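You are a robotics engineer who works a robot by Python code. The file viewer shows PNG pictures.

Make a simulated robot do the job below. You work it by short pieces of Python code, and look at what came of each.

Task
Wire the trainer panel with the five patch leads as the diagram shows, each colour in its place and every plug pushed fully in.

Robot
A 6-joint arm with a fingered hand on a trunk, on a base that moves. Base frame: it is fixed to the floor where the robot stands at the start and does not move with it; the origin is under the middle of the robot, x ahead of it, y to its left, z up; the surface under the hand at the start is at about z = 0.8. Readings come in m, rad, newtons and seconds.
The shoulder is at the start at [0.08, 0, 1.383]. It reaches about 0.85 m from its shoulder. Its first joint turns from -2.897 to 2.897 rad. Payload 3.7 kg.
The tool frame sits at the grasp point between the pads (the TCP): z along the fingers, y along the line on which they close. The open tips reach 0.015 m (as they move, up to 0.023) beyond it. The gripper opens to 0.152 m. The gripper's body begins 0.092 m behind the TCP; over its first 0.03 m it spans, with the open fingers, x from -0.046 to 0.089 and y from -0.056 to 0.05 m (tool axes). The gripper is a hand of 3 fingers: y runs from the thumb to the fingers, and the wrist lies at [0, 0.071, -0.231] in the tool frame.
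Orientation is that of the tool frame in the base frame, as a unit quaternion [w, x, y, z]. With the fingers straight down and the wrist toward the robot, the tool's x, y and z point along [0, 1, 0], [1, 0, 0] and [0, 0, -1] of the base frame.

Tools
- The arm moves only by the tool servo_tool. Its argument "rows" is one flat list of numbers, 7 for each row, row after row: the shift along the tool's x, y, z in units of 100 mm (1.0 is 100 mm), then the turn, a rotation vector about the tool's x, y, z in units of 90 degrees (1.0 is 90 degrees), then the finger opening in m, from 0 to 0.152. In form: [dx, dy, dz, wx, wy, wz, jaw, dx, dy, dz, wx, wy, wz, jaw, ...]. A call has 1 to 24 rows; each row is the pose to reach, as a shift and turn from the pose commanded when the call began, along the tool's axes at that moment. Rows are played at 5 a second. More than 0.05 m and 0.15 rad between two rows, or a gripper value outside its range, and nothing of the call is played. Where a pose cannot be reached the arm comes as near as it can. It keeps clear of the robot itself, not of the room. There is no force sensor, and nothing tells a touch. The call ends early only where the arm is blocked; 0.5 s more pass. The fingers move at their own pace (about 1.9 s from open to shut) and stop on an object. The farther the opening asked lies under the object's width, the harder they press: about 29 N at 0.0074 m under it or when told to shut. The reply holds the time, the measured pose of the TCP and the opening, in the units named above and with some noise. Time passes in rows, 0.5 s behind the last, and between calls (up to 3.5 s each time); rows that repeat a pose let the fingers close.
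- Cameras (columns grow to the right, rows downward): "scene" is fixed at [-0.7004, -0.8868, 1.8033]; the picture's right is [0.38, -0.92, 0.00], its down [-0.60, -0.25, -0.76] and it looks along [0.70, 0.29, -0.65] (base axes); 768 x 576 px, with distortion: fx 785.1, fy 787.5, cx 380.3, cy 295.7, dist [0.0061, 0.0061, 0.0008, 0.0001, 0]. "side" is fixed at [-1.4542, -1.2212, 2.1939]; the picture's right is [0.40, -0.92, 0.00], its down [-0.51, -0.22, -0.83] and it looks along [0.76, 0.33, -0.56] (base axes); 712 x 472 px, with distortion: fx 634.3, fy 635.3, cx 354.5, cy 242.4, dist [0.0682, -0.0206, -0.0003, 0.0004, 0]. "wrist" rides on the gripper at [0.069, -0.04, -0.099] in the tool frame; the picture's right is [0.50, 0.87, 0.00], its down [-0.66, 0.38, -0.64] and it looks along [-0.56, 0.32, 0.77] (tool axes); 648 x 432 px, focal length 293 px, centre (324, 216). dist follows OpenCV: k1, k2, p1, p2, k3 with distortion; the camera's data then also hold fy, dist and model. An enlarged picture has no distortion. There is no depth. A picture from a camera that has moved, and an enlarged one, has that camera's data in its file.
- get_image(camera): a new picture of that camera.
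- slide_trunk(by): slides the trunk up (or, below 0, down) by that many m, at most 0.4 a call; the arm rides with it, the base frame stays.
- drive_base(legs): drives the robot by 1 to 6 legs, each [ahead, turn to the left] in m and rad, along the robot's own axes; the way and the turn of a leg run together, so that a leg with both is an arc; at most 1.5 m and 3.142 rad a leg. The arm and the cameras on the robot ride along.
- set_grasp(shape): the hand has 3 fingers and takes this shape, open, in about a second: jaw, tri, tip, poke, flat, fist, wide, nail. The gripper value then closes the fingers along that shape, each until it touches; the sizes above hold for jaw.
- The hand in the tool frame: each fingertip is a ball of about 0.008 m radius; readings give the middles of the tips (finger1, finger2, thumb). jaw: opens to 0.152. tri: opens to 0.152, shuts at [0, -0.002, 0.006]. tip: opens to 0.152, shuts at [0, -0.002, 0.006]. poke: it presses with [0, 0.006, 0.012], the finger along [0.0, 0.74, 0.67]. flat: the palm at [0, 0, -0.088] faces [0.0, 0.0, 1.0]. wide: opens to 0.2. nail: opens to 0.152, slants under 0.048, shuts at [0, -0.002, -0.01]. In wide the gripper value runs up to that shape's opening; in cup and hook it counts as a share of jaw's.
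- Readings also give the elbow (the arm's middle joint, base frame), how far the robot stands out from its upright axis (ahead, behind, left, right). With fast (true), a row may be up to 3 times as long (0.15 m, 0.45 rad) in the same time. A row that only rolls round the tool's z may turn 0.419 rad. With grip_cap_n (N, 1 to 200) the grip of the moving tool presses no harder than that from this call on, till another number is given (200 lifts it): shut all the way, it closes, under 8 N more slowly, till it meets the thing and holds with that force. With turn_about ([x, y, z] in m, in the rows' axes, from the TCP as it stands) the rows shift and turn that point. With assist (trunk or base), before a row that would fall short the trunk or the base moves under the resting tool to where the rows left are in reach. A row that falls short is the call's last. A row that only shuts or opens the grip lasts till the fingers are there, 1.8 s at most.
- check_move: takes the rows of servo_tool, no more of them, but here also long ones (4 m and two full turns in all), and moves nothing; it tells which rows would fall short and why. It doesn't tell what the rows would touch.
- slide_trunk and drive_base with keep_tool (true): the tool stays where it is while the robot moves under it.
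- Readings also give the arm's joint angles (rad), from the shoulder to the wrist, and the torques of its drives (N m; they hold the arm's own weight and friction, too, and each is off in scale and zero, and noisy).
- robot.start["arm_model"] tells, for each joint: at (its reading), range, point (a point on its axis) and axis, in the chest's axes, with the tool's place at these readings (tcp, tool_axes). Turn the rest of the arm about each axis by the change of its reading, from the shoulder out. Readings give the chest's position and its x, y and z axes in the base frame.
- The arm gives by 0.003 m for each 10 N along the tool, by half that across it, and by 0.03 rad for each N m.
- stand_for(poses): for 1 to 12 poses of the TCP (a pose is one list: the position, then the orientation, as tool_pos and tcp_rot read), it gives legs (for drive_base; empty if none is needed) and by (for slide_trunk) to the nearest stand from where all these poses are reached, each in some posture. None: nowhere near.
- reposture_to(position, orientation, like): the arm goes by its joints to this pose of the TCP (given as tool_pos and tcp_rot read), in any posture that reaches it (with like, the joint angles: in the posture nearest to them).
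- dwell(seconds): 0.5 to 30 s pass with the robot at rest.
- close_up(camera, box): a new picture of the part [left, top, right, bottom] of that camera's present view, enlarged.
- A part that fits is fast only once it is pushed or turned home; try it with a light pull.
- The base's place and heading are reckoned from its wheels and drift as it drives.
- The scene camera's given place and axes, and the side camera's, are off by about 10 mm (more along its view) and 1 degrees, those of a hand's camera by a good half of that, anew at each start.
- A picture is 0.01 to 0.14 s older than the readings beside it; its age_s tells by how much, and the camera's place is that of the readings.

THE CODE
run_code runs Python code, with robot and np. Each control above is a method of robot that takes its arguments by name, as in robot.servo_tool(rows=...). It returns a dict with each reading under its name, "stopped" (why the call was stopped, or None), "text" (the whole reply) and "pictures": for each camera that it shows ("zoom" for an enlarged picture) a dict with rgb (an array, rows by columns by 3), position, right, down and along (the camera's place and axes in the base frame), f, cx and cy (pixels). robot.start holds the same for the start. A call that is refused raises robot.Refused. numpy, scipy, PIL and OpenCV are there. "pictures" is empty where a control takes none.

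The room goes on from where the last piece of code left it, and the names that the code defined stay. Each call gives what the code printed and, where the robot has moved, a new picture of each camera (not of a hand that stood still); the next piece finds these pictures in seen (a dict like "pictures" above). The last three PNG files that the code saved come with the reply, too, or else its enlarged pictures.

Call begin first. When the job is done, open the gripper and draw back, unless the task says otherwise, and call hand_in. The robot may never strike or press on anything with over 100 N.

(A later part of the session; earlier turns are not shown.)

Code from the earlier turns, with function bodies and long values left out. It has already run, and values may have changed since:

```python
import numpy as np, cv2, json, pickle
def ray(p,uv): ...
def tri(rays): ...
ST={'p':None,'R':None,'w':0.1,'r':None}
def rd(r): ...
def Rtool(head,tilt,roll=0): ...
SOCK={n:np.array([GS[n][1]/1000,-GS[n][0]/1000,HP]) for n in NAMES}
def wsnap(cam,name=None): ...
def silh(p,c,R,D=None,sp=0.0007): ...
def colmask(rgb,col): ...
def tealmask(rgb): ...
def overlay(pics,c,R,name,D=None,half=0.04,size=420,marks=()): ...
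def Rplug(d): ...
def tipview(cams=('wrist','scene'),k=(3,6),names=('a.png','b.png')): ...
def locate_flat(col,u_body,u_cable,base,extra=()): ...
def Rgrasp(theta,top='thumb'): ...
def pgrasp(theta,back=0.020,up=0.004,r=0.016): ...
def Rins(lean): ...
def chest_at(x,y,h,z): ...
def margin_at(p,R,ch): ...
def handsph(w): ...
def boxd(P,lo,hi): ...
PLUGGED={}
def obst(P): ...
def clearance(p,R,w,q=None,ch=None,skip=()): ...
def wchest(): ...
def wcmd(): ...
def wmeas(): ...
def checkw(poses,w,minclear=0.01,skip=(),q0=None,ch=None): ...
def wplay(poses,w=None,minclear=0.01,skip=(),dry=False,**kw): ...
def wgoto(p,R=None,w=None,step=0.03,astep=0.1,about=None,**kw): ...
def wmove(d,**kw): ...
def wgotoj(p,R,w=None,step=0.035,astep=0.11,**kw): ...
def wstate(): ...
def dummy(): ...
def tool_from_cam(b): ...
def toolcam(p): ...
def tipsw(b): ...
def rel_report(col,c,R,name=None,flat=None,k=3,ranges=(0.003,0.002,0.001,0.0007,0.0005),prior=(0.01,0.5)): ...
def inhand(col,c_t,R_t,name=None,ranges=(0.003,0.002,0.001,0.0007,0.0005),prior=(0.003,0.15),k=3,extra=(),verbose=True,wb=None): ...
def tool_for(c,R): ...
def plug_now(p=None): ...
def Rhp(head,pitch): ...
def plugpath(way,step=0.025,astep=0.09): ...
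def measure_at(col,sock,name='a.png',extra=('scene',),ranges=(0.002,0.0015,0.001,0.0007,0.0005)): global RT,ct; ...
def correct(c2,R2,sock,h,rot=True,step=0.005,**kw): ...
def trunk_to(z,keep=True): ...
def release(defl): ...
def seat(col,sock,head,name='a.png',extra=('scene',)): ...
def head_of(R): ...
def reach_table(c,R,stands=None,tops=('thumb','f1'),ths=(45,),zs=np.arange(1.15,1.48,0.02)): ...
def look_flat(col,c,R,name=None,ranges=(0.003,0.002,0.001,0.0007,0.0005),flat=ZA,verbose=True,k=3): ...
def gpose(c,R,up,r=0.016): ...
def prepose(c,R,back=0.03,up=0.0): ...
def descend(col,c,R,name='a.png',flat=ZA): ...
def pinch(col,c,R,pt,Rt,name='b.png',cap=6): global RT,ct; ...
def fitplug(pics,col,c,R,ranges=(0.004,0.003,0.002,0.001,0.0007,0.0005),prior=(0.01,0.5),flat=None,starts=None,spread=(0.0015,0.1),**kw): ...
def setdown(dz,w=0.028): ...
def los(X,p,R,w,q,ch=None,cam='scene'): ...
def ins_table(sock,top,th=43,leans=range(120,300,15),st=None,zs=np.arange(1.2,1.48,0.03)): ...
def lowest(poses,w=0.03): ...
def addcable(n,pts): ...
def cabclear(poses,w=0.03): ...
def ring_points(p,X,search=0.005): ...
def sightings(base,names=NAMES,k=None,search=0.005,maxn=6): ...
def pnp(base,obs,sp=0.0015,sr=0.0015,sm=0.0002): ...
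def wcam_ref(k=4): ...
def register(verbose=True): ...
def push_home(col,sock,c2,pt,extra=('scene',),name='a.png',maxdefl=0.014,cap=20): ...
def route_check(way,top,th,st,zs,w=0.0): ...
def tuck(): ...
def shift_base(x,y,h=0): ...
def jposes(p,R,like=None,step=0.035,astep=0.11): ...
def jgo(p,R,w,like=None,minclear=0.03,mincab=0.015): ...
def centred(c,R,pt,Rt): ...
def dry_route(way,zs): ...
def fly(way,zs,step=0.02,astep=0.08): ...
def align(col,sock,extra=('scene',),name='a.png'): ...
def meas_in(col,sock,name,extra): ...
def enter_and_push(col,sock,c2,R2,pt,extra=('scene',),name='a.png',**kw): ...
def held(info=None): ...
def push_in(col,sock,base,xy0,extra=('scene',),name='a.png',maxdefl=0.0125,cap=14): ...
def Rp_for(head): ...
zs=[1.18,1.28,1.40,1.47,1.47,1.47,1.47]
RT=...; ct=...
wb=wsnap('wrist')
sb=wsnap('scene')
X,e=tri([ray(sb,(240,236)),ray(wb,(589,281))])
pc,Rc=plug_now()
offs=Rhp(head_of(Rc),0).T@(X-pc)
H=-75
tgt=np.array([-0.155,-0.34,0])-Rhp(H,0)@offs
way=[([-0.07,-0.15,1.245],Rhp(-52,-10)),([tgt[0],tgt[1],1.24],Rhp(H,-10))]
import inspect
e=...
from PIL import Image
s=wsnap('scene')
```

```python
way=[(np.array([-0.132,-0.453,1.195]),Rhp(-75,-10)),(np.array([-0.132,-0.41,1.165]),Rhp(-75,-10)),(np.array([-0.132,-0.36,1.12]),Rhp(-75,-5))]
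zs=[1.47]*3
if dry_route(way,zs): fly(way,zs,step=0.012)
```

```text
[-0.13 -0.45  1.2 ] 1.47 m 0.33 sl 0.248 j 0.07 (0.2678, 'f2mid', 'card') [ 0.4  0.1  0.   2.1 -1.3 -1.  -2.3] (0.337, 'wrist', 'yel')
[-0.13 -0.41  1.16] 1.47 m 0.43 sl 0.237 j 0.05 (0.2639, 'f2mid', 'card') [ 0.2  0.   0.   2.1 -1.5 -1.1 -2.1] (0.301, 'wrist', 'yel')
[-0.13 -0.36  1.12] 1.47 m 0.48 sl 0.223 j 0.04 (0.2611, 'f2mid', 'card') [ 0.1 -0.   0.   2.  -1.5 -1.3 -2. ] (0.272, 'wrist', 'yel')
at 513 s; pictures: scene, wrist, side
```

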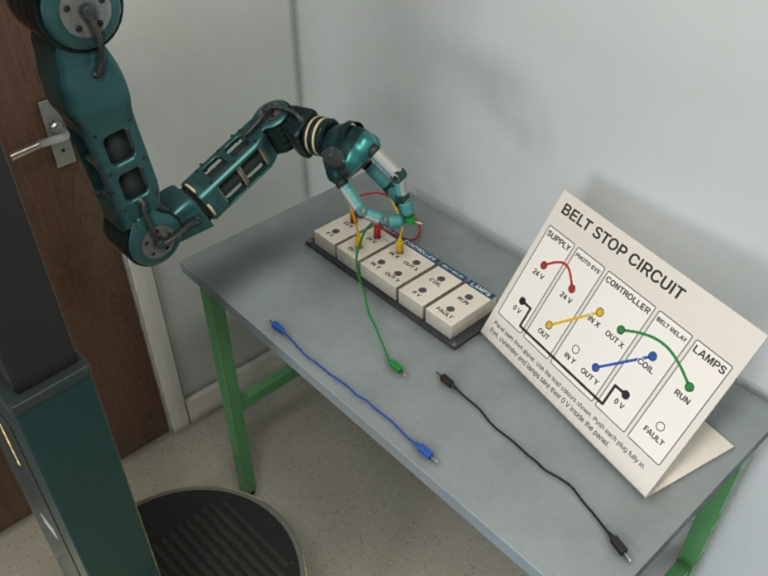

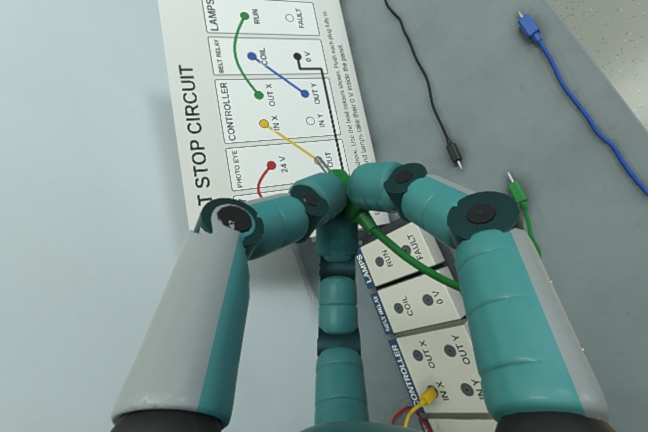

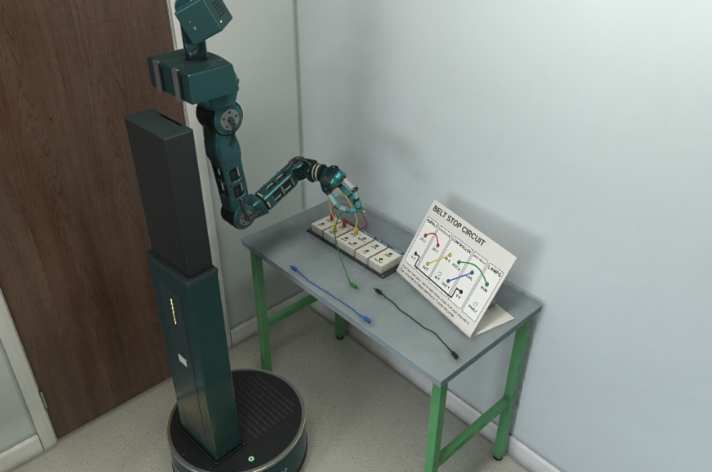

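```python
LEAN=-175
S=SOCK['outx']
way=[(np.array([-0.12,-0.29,1.04]),Rhp(-90,20)),(np.array([-0.08,-0.25,0.96]),Rhp(-120,55)),(np.array([-0.01,-0.21,0.91]),Rhp(-150,86)),(S+[0,0,0.045],Rhp(LEAN,90)),(S+[0,0,0.023],Rhp(LEAN,90))]
zs=[1.47,1.46,1.44,1.44,1.44]
print(dry_route(way,zs))
for L in (-160,-175,170,155):
    print(L); dry_route(way[:3]+[(S+[0,0,0.045],Rhp(L,90)),(S+[0,0,0.0],Rhp(L,90))],zs)
```

```text
[-0.12 -0.29  1.04] 1.47 m 0.26 sl 0.174 j 0.08 (0.2211, 'f2mid', 'panel') [-0.   0.2  0.   1.8 -1.3 -1.7 -2. ] (0.208, 'f2pip', 'yel')
[-0.08 -0.25  0.96] 1.46 m -0.01 sl 0.115 j 0.07 (0.1575, 'f2mid', 'panel') [ 0.3  0.4  0.   1.5 -0.6 -2.  -1.5] (0.16, 'f2dip', 'yel')
[-0.01 -0.21  0.91] 1.44 m -0.06 sl 0.109 j 0.07 (0.0794, 'thmid', 'panel') [ 0.4  0.3  0.   1.5 -0.1 -1.8 -0.9] (0.087, 'f1tip', 'yel')
[ 0.05 -0.19  0.89] 1.44 m 0.17 sl 0.08 j 0.1 (0.0492, 'f1mid', 'plug_inx') [ 0.2  0.4  0.   1.3 -0.  -1.7 -0.3] (0.024, 'f1dip', 'yel')
[ 0.05 -0.19  0.87] 1.44 m 0.35 sl 0.067 j 0.05 (0.0281, 'f1mid', 'plug_inx') [ 0.2  0.4  0.   1.2 -0.  -1.6 -0.3] (0.018, 'f1dip', 'yel')
False
-160
[-0.12 -0.29  1.04] 1.47 m 0.26 sl 0.174 j 0.08 (0.2211, 'f2mid', 'panel') [-0.   0.2  0.   1.8 -1.3 -1.7 -2. ] (0.208, 'f2pip', 'yel')
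[-0.08 -0.25  0.96] 1.46 m -0.01 sl 0.115 j 0.07 (0.1575, 'f2mid', 'panel') [ 0.3  0.4  0.   1.5 -0.6 -2.  -1.5] (0.16, 'f2dip', 'yel')
[-0.01 -0.21  0.91] 1.44 m -0.06 sl 0.109 j 0.07 (0.0794, 'thmid', 'panel') [ 0.4  0.3  0.   1.5 -0.1 -1.8 -0.9] (0.087, 'f1tip', 'yel')
[ 0.05 -0.19  0.89] 1.44 m 0.17 sl 0.07 j 0.07 (0.0508, 'thmid', 'panel') [ 0.3  0.4  0.   1.2 -0.  -1.6 -0.6] (0.029, 'f1dip', 'yel')
[ 0.05 -0.19  0.84] 1.44 m 0.38 sl 0.043 j 0.08 (0.0058, 'thmid', 'panel') [ 0.3  0.5  0.   1.  -0.  -1.4 -0.6] (0.019, 'f1dip', 'yel')
-175
[-0.12 -0.29  1.04] 1.47 m 0.26 sl 0.174 j 0.08 (0.2211, 'f2mid', 'panel') [-0.   0.2  0.   1.8 -1.3 -1.7 -2. ] (0.208, 'f2pip', 'yel')
[-0.08 -0.25  0.96] 1.46 m -0.01 sl 0.115 j 0.07 (0.1575, 'f2mid', 'panel') [ 0.3  0.4  0.   1.5 -0.6 -2.  -1.5] (0.16, 'f2dip', 'yel')
[-0.01 -0.21  0.91] 1.44 m -0.06 sl 0.109 j 0.07 (0.0794, 'thmid', 'panel') [ 0.4  0.3  0.   1.5 -0.1 -1.8 -0.9] (0.087, 'f1tip', 'yel')
[ 0.05 -0.19  0.89] 1.44 m 0.17 sl 0.08 j 0.1 (0.0492, 'f1mid', 'plug_inx') [ 0.2  0.4  0.   1.3 -0.  -1.7 -0.3] (0.024, 'f1dip', 'yel')
[ 0.05 -0.19  0.84] 1.44 m 0.35 sl 0.052 j 0.07 (0.0058, 'thmid', 'panel') [ 0.2  0.4  0.   1.1 -0.  -1.5 -0.3] (0.013, 'f1dip', 'yel')
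170
[-0.12 -0.29  1.04] 1.47 m 0.26 sl 0.174 j 0.08 (0.2211, 'f2mid', 'panel') [-0.   0.2  0.   1.8 -1.3 -1.7 -2. ] (0.208, 'f2pip', 'yel')
[-0.08 -0.25  0.96] 1.46 m -0.01 sl 0.115 j 0.07 (0.1575, 'f2mid', 'panel') [ 0.3  0.4  0.   1.5 -0.6 -2.  -1.5] (0.16, 'f2dip', 'yel')
[-0.01 -0.21  0.91] 1.44 m -0.06 sl 0.109 j 0.07 (0.0794, 'thmid', 'panel') [ 0.4  0.3  0.   1.5 -0.1 -1.8 -0.9] (0.087, 'f1tip', 'yel')
[ 0.05 -0.19  0.89] 1.44 m 0.17 sl 0.082 j 0.1 (0.0478, 'f1mid', 'plug_inx') [ 0.2  0.4  0.   1.3 -0.  -1.7  0. ] (0.021, 'f1mid', 'yel')
[ 0.05 -0.19  0.84] 1.44 m 0.33 sl 0.054 j 0.07 (0.0033, 'f1mid', 'plug_inx') [ 0.2  0.4  0.   1.1 -0.  -1.5  0. ] (0.004, 'f1pip', 'yel')
155
[-0.12 -0.29  1.04] 1.47 m 0.26 sl 0.174 j 0.08 (0.2211, 'f2mid', 'panel') [-0.   0.2  0.   1.8 -1.3 -1.7 -2. ] (0.208, 'f2pip', 'yel')
[-0.08 -0.25  0.96] 1.46 m -0.01 sl 0.115 j 0.07 (0.1575, 'f2mid', 'panel') [ 0.3  0.4  0.   1.5 -0.6 -2.  -1.5] (0.16, 'f2dip', 'yel')
[-0.01 -0.21  0.91] 1.44 m -0.06 sl 0.109 j 0.07 (0.0794, 'thmid', 'panel') [ 0.4  0.3  0.   1.5 -0.1 -1.8 -0.9] (0.087, 'f1tip', 'yel')
[ 0.05 -0.19  0.89] 1.44 m 0.17 sl 0.077 j 0.1 (0.0446, 'thmid', 'plug_inx') [ 0.1  0.4  0.   1.3 -0.  -1.7  0.3] (0.019, 'f1mid', 'yel')
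[ 0.05 -0.19  0.84] 1.44 m 0.34 sl 0.05 j 0.08 (0.003, 'f1mid', 'plug_inx') [ 0.1  0.4  0.   1.1 -0.  -1.5  0.3] (-0.004, 'f1pip', 'yel')
at 513 s; pictures: none, as the robot has not moved
```

```python
LEAN=-168
way=[(np.array([-0.12,-0.29,1.03]),Rhp(-90,15)),(np.array([-0.09,-0.26,0.94]),Rhp(-110,42)),(np.array([-0.06,-0.24,0.895]),Rhp(-130,68)),(np.array([-0.005,-0.21,0.89]),Rhp(-155,84)),(S+[0,0,0.04],Rhp(LEAN,90)),(S+[0,0,0.023],Rhp(LEAN,90))]
zs=[1.47,1.47,1.47,1.46,1.45,1.45]
print(dry_route(way,zs))
```

```text
[-0.12 -0.29  1.03] 1.47 m 0.28 sl 0.157 j 0.08 (0.2072, 'f2mid', 'panel') [-0.   0.2  0.   1.7 -1.3 -1.7 -1.9] (0.198, 'f2pip', 'yel')
[-0.09 -0.26  0.94] 1.47 m 0.14 sl 0.094 j 0.07 (0.1316, 'f2mid', 'panel') [ 0.1  0.4  0.   1.4 -0.9 -1.9 -1.6] (0.147, 'f2pip', 'yel')
[-0.06 -0.24  0.9 ] 1.47 m 0.14 sl 0.077 j 0.06 (0.0933, 'thmid', 'panel') [ 0.4  0.4  0.   1.3 -0.4 -1.8 -1.3] (0.134, 'f2tip', 'yel')
[-0.   -0.21  0.89] 1.46 m 0.19 sl 0.083 j 0.07 (0.0612, 'thmid', 'panel') [ 0.4  0.4  0.   1.3 -0.1 -1.7 -0.8] (0.078, 'f1tip', 'yel')
[ 0.05 -0.19  0.88] 1.45 m 0.25 sl 0.067 j 0.08 (0.0457, 'f1mid', 'plug_inx') [ 0.3  0.4  0.   1.2 -0.  -1.6 -0.5] (0.025, 'f1dip', 'yel')
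[ 0.05 -0.19  0.87] 1.45 m 0.42 sl 0.057 j 0.08 (0.0288, 'thmid', 'panel') [ 0.3  0.4  0.   1.1 -0.  -1.5 -0.5] (0.021, 'f1dip', 'yel')
True
at 513 s; pictures: none, as the robot has not moved
```

```python
fly(way,zs)
c2,R2,pt,Rt=measure_at('green','outx','a.png',('scene',))
```

```text
pnp 5 tip-sock [4.36 0.94 5.77] face-sock [ 3.97  0.99 20.07] ax [ 0.0274 -0.0037 -0.9996] {'n': [67, 46], 'med': 0.25, 'in': 96} ct [ 0.9 -3.6 22.8] tilt 38.8 tool-cmd [ 3.4  1.  -3. ]
   tq [-0.33, 10.46, 0.26, 3.62, 0.08, 0.0, -0.03] w 0.0085
at 524 s; pictures: scene, wrist, side, a.png
```

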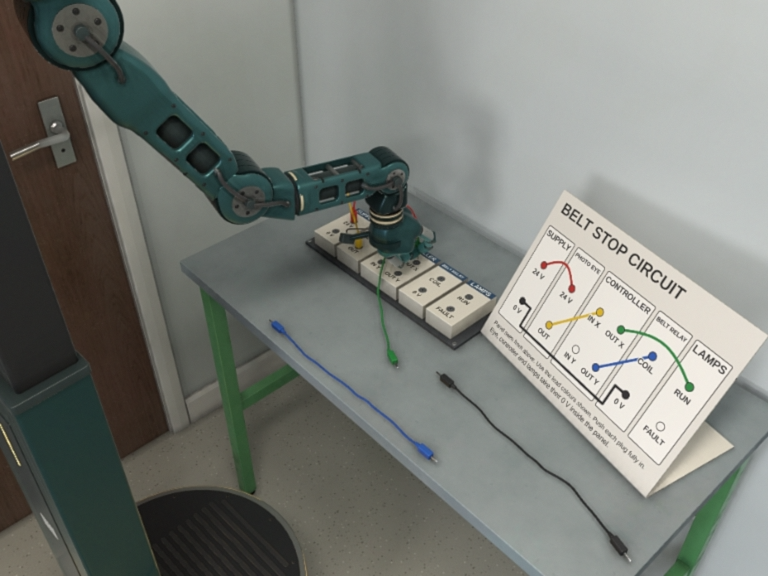

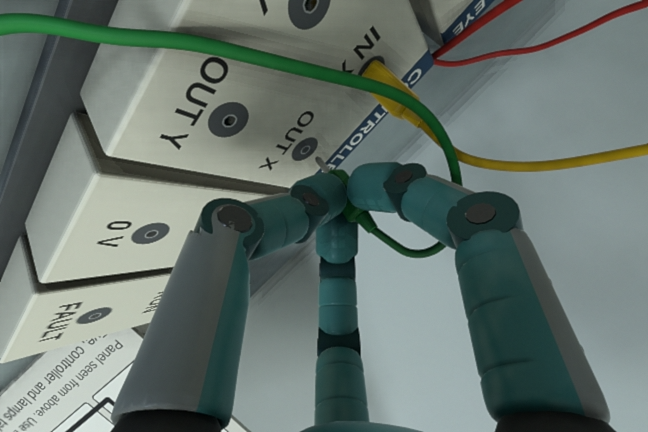

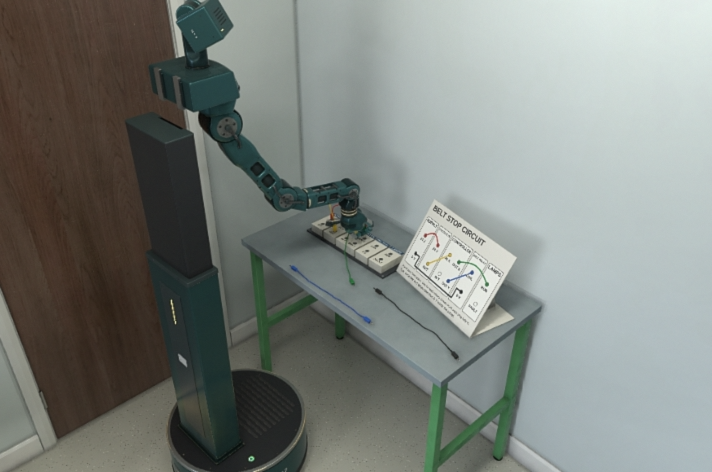

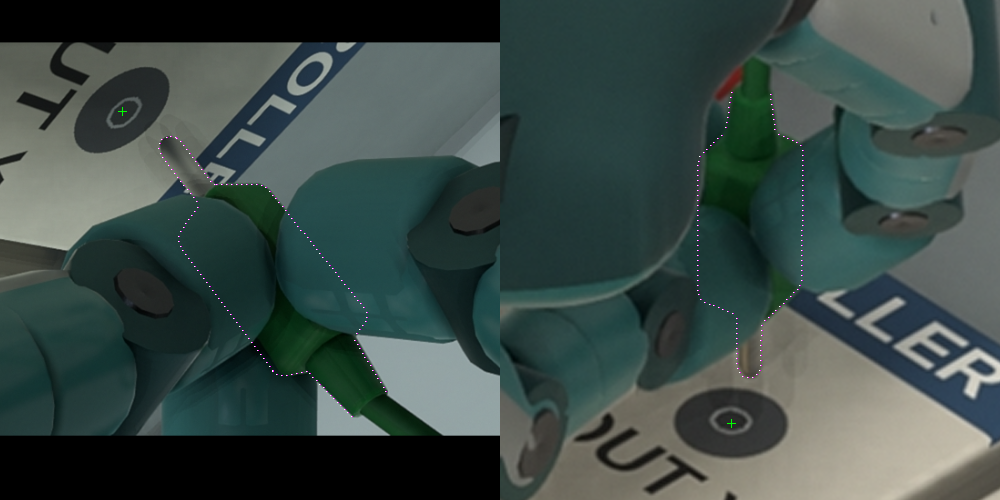

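```python
c2,R2,pt,Rt=align('green','outx')
```

```text
pnp 5 tip-sock [4.43 0.91 5.71] face-sock [ 4.02  0.97 20.  ] ax [ 0.0284 -0.0042 -0.9996] {'n': [66, 44], 'med': 0.25, 'in': 95} ct [ 0.8 -3.6 22.9] tilt 38.8 tool-cmd [ 3.4  1.  -3. ]
   tq [-0.33, 10.46, 0.26, 3.62, 0.08, 0.0, -0.03] w 0.0085
pnp 6 tip-sock [-0.79 -0.22  3.64] face-sock [-0.83 -0.29 17.94] ax [ 0.003   0.0048 -1.    ] {'n': [60, 43], 'med': 0.33, 'in': 80} ct [ 0.7 -3.4 23.2] tilt 38.6 tool-cmd [ 2.3  0.7 -2.3]
   tq [-0.68, 10.87, 0.52, 3.49, 0.07, 0.1, -0.05] w 0.0084
pnp 6 tip-sock [-0.62  0.03  2.48] face-sock [-0.69  0.06 16.78] ax [ 0.0049 -0.0027 -1.    ] {'n': [59, 40], 'med': 0.23, 'in': 83} ct [ 0.6 -3.5 23.1] tilt 38.6 tool-cmd [ 2.   1.  -2.3]
   tq [0.05, 11.55, 0.03, 3.16, 0.12, 0.13, 0.04] w 0.0086
at 525 s; pictures: scene, wrist, side, a.png
```

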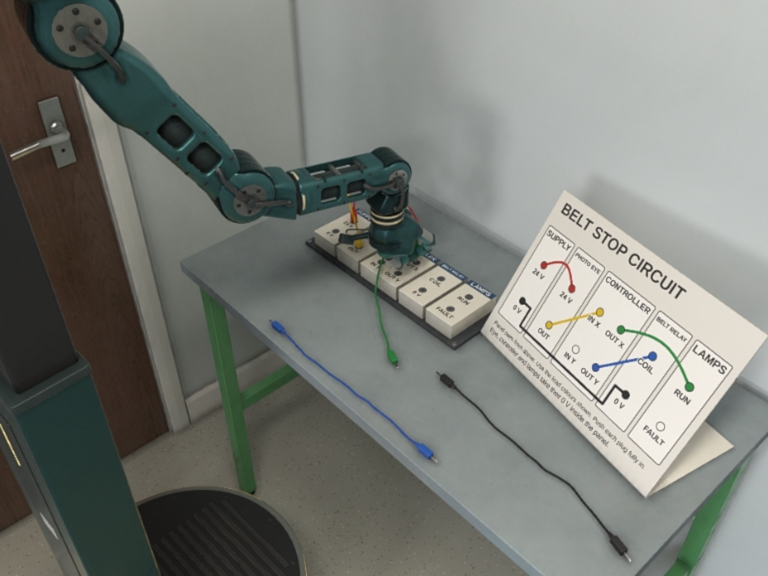

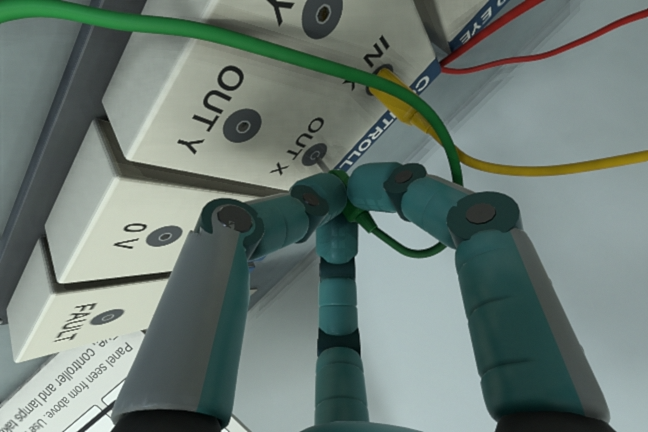

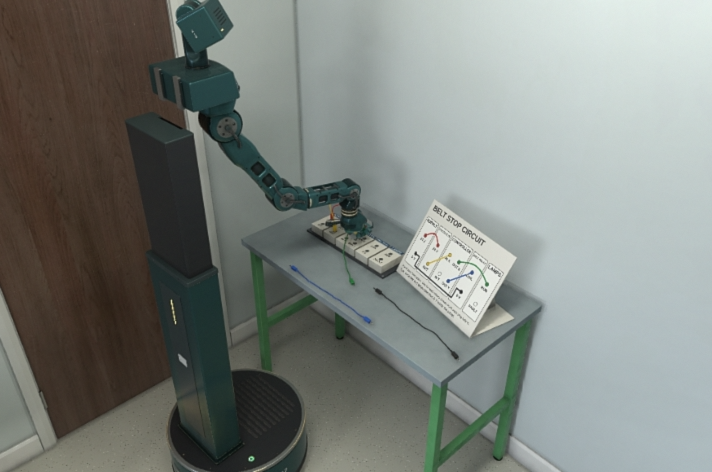

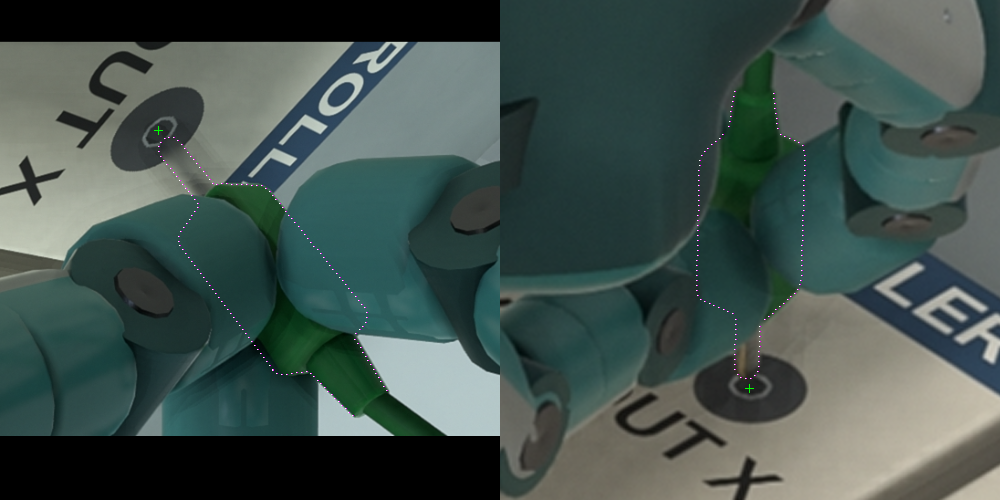

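```python
ok,c2,R2,pt,defl=enter_and_push('green','outx',c2,R2,pt,cap=18)
print(ok,defl)
```

```text
pnp 6 tip-sock [ 0.45 -0.07 -1.97] face-sock [ 0.17  0.12 12.32] ax [ 0.0193 -0.0133 -0.9997] {'n': [51, 29], 'med': 0.21, 'in': 70} ct [ 0.2 -3.3 23.4] tilt 38.0 tool-cmd [ 2.   1.4 -1.7]
   tq [-0.28, 11.21, 0.2, 3.7, 0.16, -0.03, 0.04] w 0.0083
pnp 6 tip-sock [ 0.02 -0.   -4.06] face-sock [-0.31  0.02 10.24] ax [ 0.0232 -0.0016 -0.9997] {'n': [41, 25], 'med': 0.18, 'in': 61} ct [ 0.4 -2.9 23. ] tilt 37.7 tool-cmd [ 1.5  1.1 -1.4]
   tq [-0.05, 9.77, 0.37, 2.49, 0.05, -0.14, 0.0] w 0.0083
pnp 6 tip-sock [-0.01 -0.09 -7.  ] face-sock [0.02 0.25 7.3 ] ax [-0.0016 -0.0233 -0.9997] {'n': [39, 29], 'med': 0.12, 'in': 60} ct [ 0.1 -3.5 22.8] tilt 39.4 tool-cmd [ 2.   1.6 -1.1]
   tq [-0.74, 10.74, 0.14, 2.19, 0.16, -0.13, -0.06] w 0.0083
pnp 6 tip-sock [ 0.08 -0.03 -7.98] face-sock [-0.14  0.03  6.32] ax [ 0.0153 -0.0044 -0.9999] {'n': [37, 28], 'med': 0.15, 'in': 62} ct [ 0.4 -3.  22.3] tilt 38.3 tool-cmd [2.  1.2 0.2]
   tq [-0.04, 8.8, -0.15, 1.81, -0.11, -0.16, 0.04] w 0.0084
pnp 5 tip-sock [ 0.21  0.02 -8.62] face-sock [-0.32 -0.08  5.67] ax [ 0.0373  0.0073 -0.9993] {'n': [36, 23], 'med': 0.19, 'in': 50} ct [ 0.5 -2.2 21.7] tilt 37.0 tool-cmd [1.6 0.8 1.6]
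   tq [-0.36, 7.75, 0.02, 1.36, -0.12, -0.34, 0.01] w 0.0087
pnp 5 tip-sock [ 0.2  -0.03 -9.79] face-sock [-0.22  0.01  4.51] ax [ 0.0297 -0.0027 -0.9996] {'n': [37, 22], 'med': 0.15, 'in': 52} ct [ 0.4 -2.3 21.3] tilt 37.7 tool-cmd [1.8 0.9 3.1]
   tq [-0.96, 6.84, 0.2, 0.59, 0.0, -0.39, -0.05] w 0.0093
pnp 6 tip-sock [  0.43   0.   -13.6 ] face-sock [-0.16 -0.    0.69] ax [ 0.0414  0.0005 -0.9991] {'n': [36, 20], 'med': 0.23, 'in': 47} ct [ 0.3 -2.  21.7] tilt 37.0 tool-cmd [1.4 0.7 2.5]
   tq [-0.56, 7.39, -0.15, 0.24, -0.06, -0.43, -0.06] w 0.009
pnp 6 tip-sock [  0.23   0.01 -13.94] face-sock [-0.08 -0.    0.35] ax [ 0.0216  0.0011 -0.9998] {'n': [37, 22], 'med': 0.16, 'in': 55} ct [ 0.5 -2.4 21. ] tilt 38.4 tool-cmd [1.9 0.6 4.7]
   tq [-0.99, 4.99, -0.07, -0.25, -0.15, -0.65, -0.07] w 0.009
pnp 5 tip-sock [  0.03  -0.01 -14.02] face-sock [-0.01  0.01  0.28] ax [ 0.0022 -0.0016 -1.    ] {'n': [42, 25], 'med': 0.24, 'in': 58} ct [ 0.6  0.3 18.9] tilt 39.3 tool-cmd [1.6 0.2 3.4]
   tq [-1.93, 7.24, 0.28, -0.26, 0.26, -0.27, -0.09] w 0.0106
limit 0.005745466466509308
False 0.005745466466509308
at 538 s; pictures: scene, wrist, side, a.png
```

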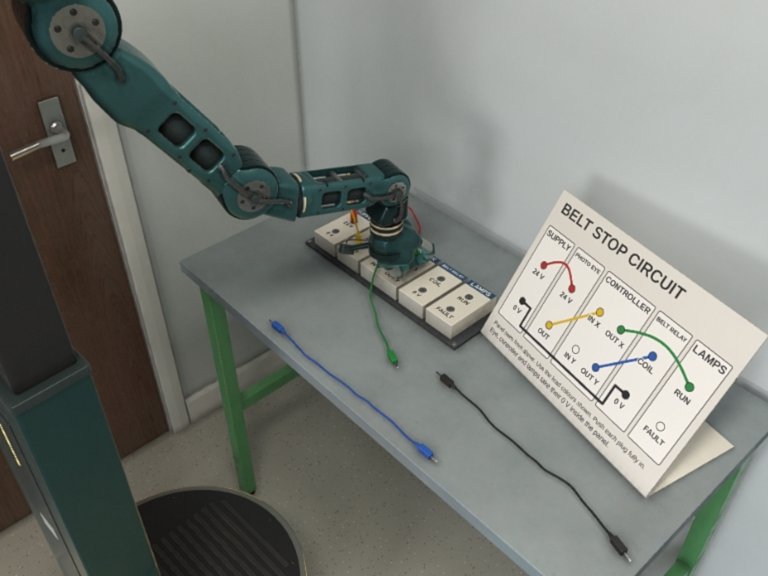

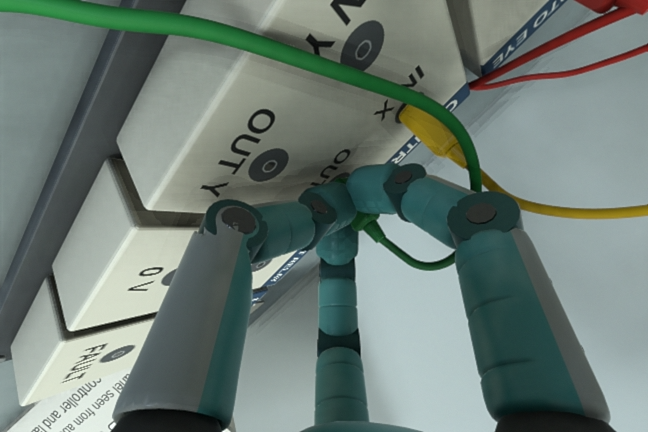

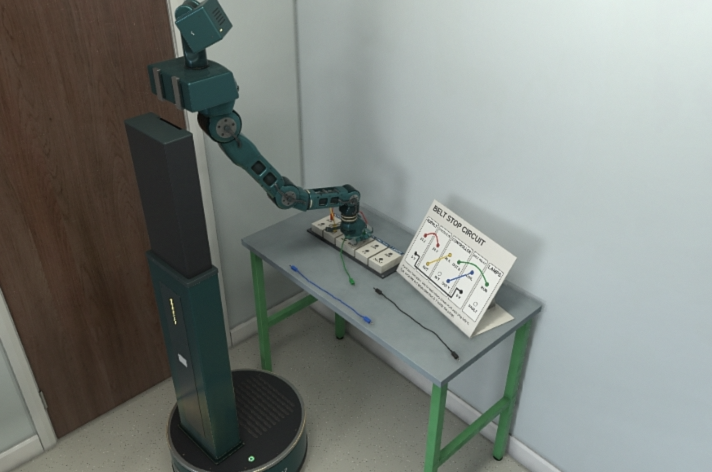

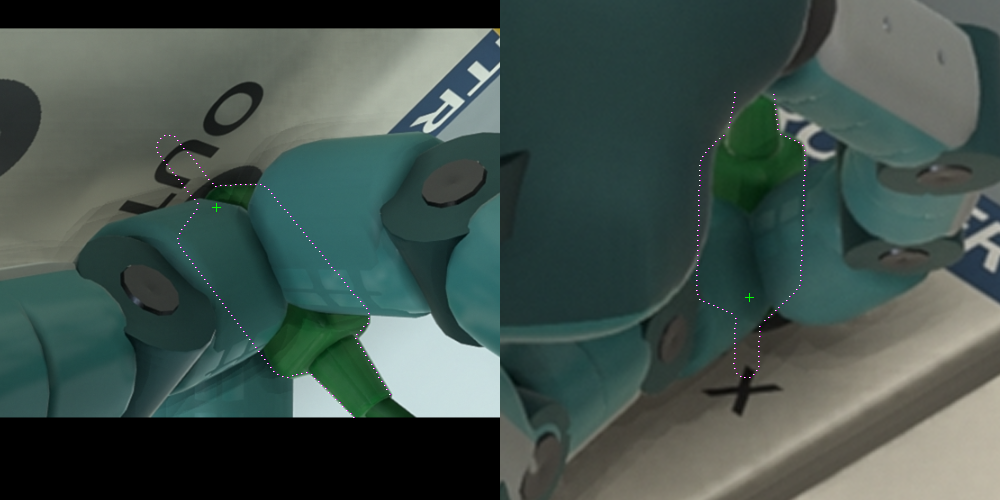

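```python
release(defl+0.001); PLUGGED['outx']='green'; seat('green','outx',LEAN,'b.png')
```

```text
seat outx [-0.2   0.11  0.34] [-0.011  -0.0031 -0.9999] {'n': [90, 55], 'med': 0.29, 'in': 127} pnp 5
at 542 s; pictures: scene, wrist, side, b.png
```

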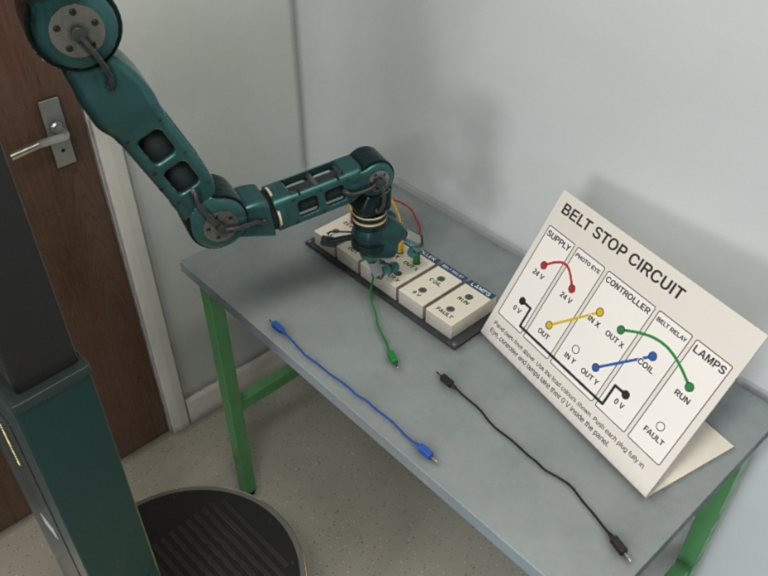

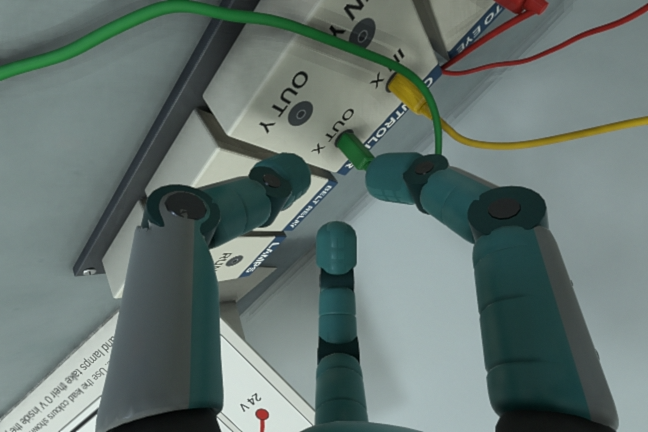

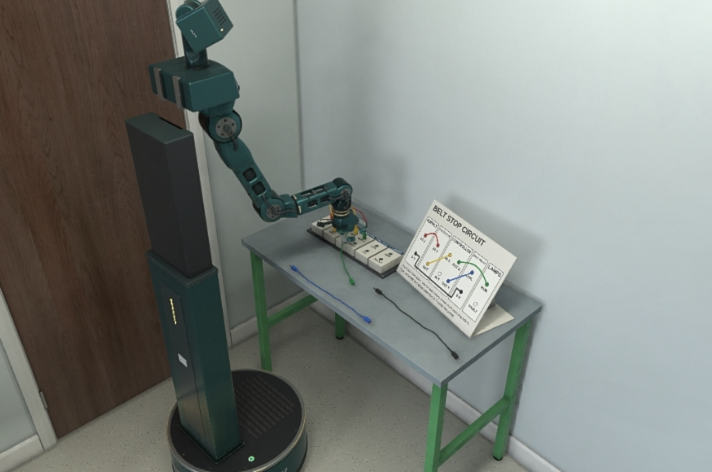

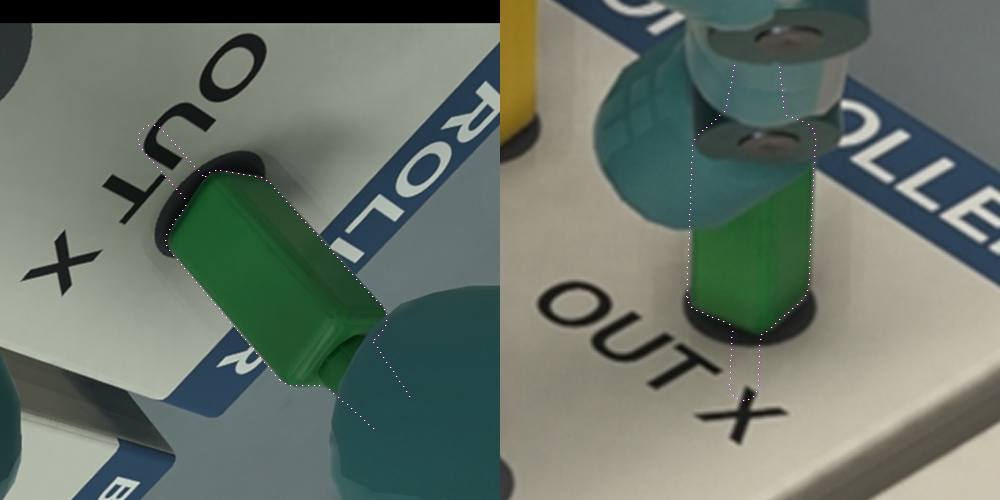

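```python
print(wcmd())
wmove([-0.04,-0.03,0.04]); wgoto([-0.12,-0.28,0.97],Rtool(0,50))
sb=wsnap('scene')
Image.fromarray(sb['rgb'][150:450,280:560]).resize((1120,1200),Image.LANCZOS).save('a.png')
```

```text
(array([-0.012 , -0.2038,  0.9058]), array([[-0.2397,  0.7548,  0.6106],
       [ 0.9708,  0.1929,  0.1426],
       [-0.0101,  0.627 , -0.779 ]]))
at 544 s; pictures: scene, wrist, side, a.png
```

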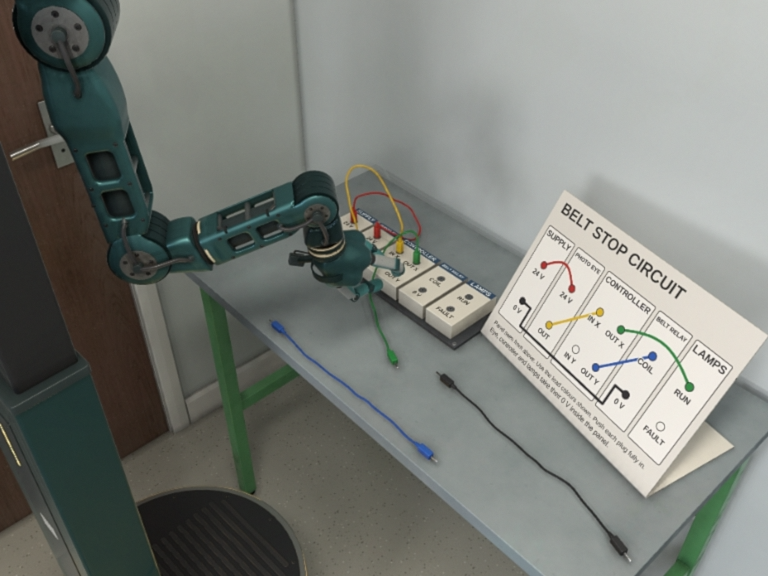

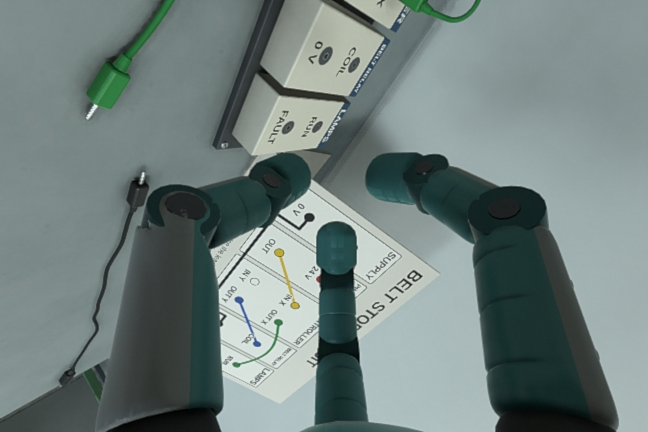

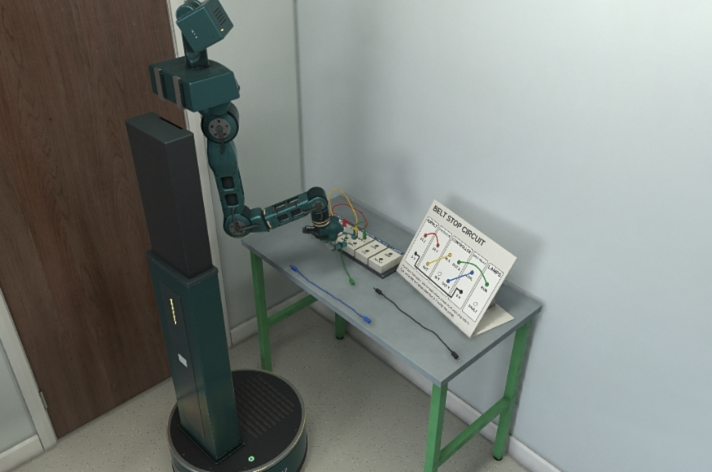

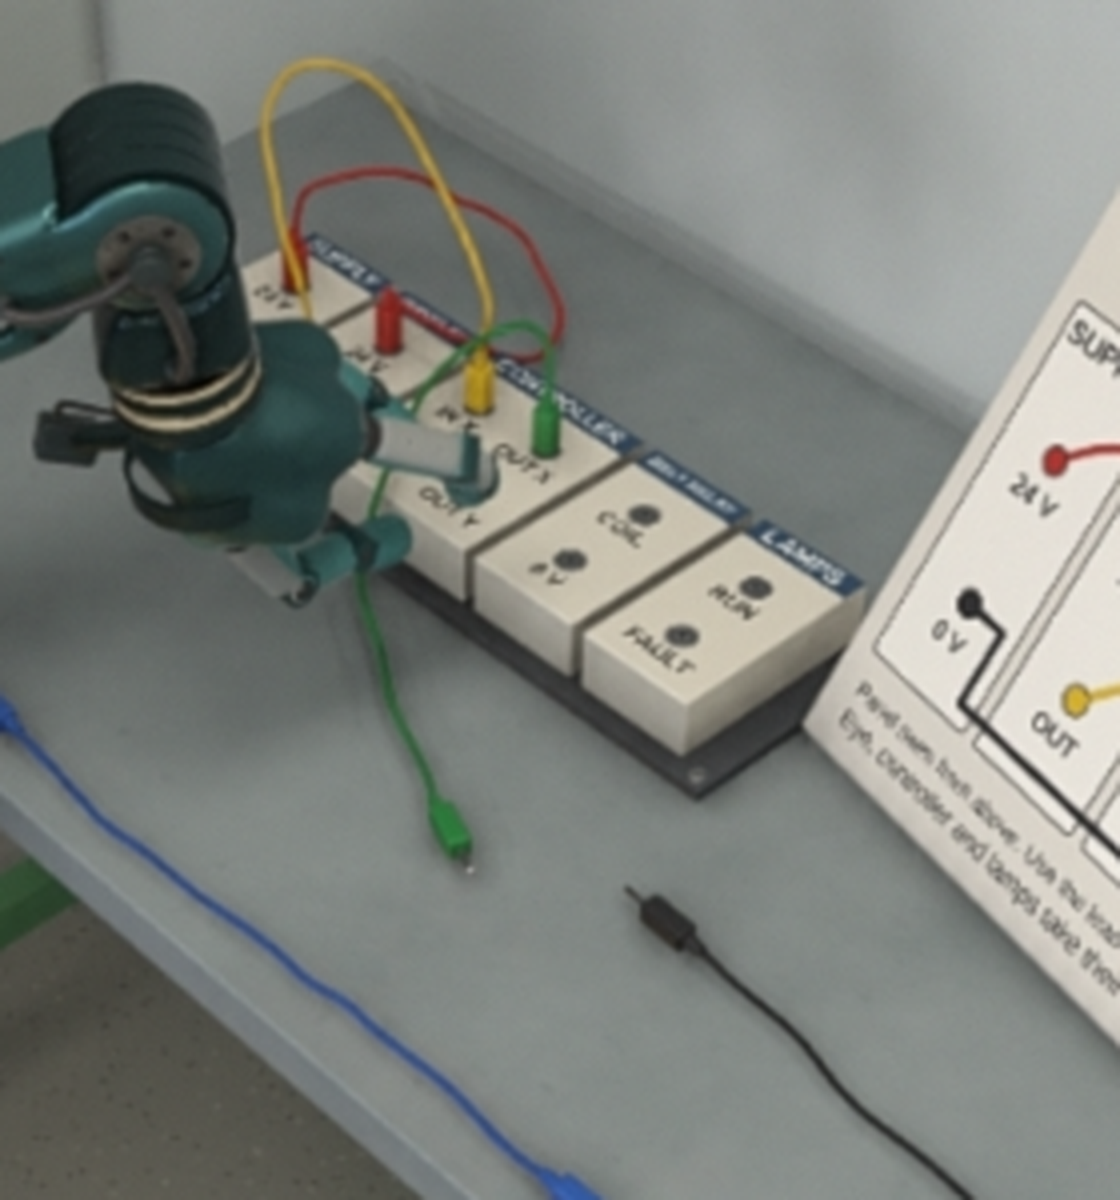

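```python
wb=wsnap('wrist')
c,R,info,pics=locate_flat('green',(393,357),(386,343),sb,extra=(wb,))
print(c,head_of(R) if True else '',R[:,0],info)
overlay(pics,c,R,'a.png')
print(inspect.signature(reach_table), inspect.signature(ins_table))
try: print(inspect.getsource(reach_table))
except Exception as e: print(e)
reach_table(c,R,[None],['thumb','f1'],[45]) if False else None
```

```text
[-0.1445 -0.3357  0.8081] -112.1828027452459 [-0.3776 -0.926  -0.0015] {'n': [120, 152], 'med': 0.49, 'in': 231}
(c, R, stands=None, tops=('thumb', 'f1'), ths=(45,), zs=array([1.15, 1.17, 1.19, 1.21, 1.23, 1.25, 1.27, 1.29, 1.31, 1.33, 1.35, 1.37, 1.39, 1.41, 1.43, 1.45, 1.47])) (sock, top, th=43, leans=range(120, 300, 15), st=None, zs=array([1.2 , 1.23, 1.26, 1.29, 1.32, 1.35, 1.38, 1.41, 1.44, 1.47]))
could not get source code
at 544 s; pictures: a.png
```

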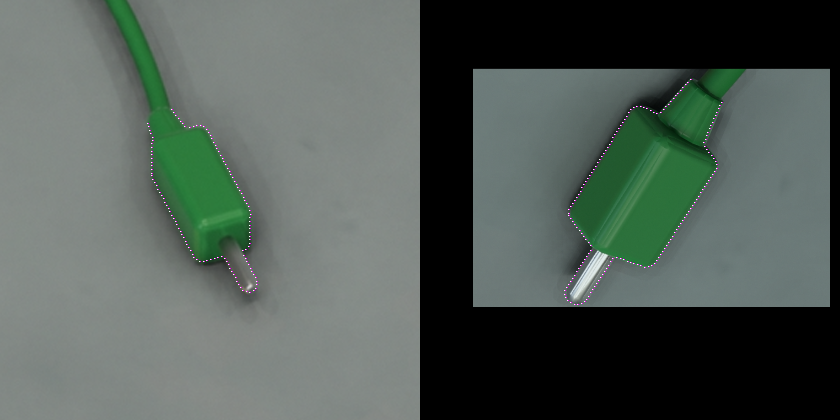

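```python
r=reach_table(c,R)
print(r)
r=reach_table(c,R,stands=[(-0.555,-0.12),(-0.555,-0.05),(-0.555,0.0),(-0.555,-0.2)],ths=(45,50))
print(r)
print(ins_table('run','thumb')); print(ins_table('run','f1'))
```

```text
[-0.56 -0.12  2.9 ] thumb45 0.05@1.37 (0.0121, 'f1mid', 'table') | f145 0.42@1.29 (0.0121, 'f2mid', 'table')
None
Traceback (most recent call last):
  File "code108", line 3, in <module>
    r=reach_table(c,R,stands=[(-0.555,-0.12),(-0.555,-0.05),(-0.555,0.0),(-0.555,-0.2)],ths=(45,50))
TypeError: chest_at() missing 1 required positional argument: 'z'
at 544 s; pictures: none, as the robot has not moved
```

```python
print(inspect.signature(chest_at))
h=np.radians(2.9)
for st in [(-0.555,-0.12,2.9),(-0.555,-0.05,2.9),(-0.555,0.0,2.9)]:
    try: reach_table(c,R,stands=[st],ths=(45,50))
    except Exception as e: print(e)
print('run thumb'); ins_table('run','thumb'); print('run f1'); ins_table('run','f1')
```

```text
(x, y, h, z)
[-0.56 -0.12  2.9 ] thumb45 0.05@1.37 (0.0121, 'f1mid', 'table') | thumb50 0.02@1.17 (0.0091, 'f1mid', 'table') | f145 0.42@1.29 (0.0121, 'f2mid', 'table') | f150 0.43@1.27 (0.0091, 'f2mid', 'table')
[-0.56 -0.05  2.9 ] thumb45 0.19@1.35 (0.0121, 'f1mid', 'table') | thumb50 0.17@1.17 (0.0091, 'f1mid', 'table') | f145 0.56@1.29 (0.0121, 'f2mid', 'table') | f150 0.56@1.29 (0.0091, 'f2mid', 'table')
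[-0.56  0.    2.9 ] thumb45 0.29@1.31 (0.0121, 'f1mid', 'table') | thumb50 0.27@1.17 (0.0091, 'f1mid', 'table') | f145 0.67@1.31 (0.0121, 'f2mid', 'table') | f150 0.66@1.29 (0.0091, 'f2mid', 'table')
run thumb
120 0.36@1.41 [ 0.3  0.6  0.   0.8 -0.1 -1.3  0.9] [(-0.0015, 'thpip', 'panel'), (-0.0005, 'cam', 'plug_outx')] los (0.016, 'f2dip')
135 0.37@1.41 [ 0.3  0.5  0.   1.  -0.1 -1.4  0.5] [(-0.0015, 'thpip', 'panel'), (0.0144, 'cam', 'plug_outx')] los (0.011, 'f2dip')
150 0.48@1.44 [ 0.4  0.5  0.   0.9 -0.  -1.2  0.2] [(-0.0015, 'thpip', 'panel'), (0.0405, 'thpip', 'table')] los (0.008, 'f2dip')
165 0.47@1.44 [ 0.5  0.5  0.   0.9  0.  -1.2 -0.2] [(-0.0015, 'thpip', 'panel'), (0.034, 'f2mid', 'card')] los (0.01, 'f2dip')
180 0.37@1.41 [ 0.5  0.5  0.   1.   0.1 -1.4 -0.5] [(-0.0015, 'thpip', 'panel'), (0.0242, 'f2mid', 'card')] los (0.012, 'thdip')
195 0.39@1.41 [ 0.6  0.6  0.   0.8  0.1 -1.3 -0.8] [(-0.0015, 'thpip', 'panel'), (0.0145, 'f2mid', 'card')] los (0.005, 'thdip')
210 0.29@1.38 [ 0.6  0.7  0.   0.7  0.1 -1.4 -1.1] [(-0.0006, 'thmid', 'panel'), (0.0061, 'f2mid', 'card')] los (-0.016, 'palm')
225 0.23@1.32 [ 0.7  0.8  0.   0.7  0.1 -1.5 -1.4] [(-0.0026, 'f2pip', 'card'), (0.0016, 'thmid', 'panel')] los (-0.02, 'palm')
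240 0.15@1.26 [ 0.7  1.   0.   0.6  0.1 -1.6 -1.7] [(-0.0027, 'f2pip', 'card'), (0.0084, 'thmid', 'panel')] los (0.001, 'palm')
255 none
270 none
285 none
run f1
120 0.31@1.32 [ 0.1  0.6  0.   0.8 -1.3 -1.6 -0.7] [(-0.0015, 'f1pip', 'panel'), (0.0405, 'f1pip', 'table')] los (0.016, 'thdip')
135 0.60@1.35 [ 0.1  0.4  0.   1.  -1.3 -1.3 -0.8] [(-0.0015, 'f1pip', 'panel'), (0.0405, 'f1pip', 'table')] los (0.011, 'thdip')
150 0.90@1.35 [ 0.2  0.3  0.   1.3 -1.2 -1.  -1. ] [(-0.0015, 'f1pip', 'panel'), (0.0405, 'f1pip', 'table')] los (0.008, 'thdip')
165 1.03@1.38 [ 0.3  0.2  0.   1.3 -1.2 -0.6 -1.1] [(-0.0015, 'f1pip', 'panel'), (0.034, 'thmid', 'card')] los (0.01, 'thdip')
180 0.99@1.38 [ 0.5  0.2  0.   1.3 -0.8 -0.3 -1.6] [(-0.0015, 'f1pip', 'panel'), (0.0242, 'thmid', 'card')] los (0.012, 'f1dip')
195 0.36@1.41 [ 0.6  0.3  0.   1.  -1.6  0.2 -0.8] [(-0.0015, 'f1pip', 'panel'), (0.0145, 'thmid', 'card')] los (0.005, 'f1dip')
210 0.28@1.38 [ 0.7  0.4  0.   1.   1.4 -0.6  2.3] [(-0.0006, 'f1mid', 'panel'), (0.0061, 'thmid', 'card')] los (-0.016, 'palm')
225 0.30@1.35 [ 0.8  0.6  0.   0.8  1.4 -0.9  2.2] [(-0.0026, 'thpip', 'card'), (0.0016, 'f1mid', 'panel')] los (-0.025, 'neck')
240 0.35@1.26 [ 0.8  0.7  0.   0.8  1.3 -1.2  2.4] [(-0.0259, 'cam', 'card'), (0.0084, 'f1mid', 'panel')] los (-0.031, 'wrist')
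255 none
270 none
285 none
at 544 s; pictures: none, as the robot has not moved
```

```python
for h in (30,50,70,90):
    st=(-0.556,-0.122,h); reach_table(c,R,stands=[st],tops=('thumb',),ths=(45,))
    ins_table('run','thumb',leans=(165,180),st=st)
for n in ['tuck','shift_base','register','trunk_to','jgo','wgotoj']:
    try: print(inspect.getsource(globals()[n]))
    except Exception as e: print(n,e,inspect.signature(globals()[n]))
print(ST['r'].keys())
```

```text
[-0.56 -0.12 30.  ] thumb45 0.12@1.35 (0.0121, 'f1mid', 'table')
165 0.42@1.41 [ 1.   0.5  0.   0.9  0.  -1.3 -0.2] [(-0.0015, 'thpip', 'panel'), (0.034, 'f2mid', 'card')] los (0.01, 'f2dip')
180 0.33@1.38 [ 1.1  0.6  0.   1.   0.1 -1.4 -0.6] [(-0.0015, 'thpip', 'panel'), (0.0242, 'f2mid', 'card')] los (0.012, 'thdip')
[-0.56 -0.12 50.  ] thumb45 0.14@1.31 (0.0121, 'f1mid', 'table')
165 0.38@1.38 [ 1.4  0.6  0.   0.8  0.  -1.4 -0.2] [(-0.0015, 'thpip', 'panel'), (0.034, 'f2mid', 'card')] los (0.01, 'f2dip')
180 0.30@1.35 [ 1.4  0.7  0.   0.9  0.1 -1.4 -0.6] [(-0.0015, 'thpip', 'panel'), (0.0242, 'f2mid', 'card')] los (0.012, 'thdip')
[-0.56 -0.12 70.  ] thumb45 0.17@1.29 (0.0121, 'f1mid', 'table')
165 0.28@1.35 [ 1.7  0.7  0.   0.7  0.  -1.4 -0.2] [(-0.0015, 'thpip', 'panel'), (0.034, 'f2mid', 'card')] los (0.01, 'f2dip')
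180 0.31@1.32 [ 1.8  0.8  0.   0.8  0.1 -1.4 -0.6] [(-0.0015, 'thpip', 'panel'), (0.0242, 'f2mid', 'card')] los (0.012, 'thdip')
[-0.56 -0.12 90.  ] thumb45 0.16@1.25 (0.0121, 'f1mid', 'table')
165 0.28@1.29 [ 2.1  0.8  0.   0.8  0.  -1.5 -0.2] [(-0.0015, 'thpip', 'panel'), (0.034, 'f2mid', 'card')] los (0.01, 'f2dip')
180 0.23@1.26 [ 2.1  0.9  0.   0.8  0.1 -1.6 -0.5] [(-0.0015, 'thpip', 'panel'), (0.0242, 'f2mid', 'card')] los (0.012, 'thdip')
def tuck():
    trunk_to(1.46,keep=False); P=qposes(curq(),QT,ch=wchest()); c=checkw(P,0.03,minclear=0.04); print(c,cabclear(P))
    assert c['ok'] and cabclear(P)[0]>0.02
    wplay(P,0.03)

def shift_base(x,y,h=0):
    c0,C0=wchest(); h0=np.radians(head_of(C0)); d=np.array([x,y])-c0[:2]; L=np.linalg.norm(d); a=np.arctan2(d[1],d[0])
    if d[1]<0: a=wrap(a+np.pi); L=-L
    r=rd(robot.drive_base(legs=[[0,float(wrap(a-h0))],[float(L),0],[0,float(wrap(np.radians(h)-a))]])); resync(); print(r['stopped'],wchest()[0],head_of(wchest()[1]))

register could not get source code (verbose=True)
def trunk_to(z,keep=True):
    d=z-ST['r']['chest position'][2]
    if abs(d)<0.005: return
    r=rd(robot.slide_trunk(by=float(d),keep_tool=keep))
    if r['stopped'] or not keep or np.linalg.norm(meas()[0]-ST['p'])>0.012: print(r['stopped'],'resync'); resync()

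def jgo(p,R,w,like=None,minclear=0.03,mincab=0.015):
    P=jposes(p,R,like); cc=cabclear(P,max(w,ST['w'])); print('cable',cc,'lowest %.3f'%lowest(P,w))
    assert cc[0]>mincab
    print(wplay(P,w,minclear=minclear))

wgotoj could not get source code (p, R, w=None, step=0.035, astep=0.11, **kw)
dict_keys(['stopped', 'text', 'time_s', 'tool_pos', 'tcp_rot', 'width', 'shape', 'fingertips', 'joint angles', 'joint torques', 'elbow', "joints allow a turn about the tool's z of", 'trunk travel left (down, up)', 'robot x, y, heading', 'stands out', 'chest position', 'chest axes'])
at 544 s; pictures: none, as the robot has not moved
```

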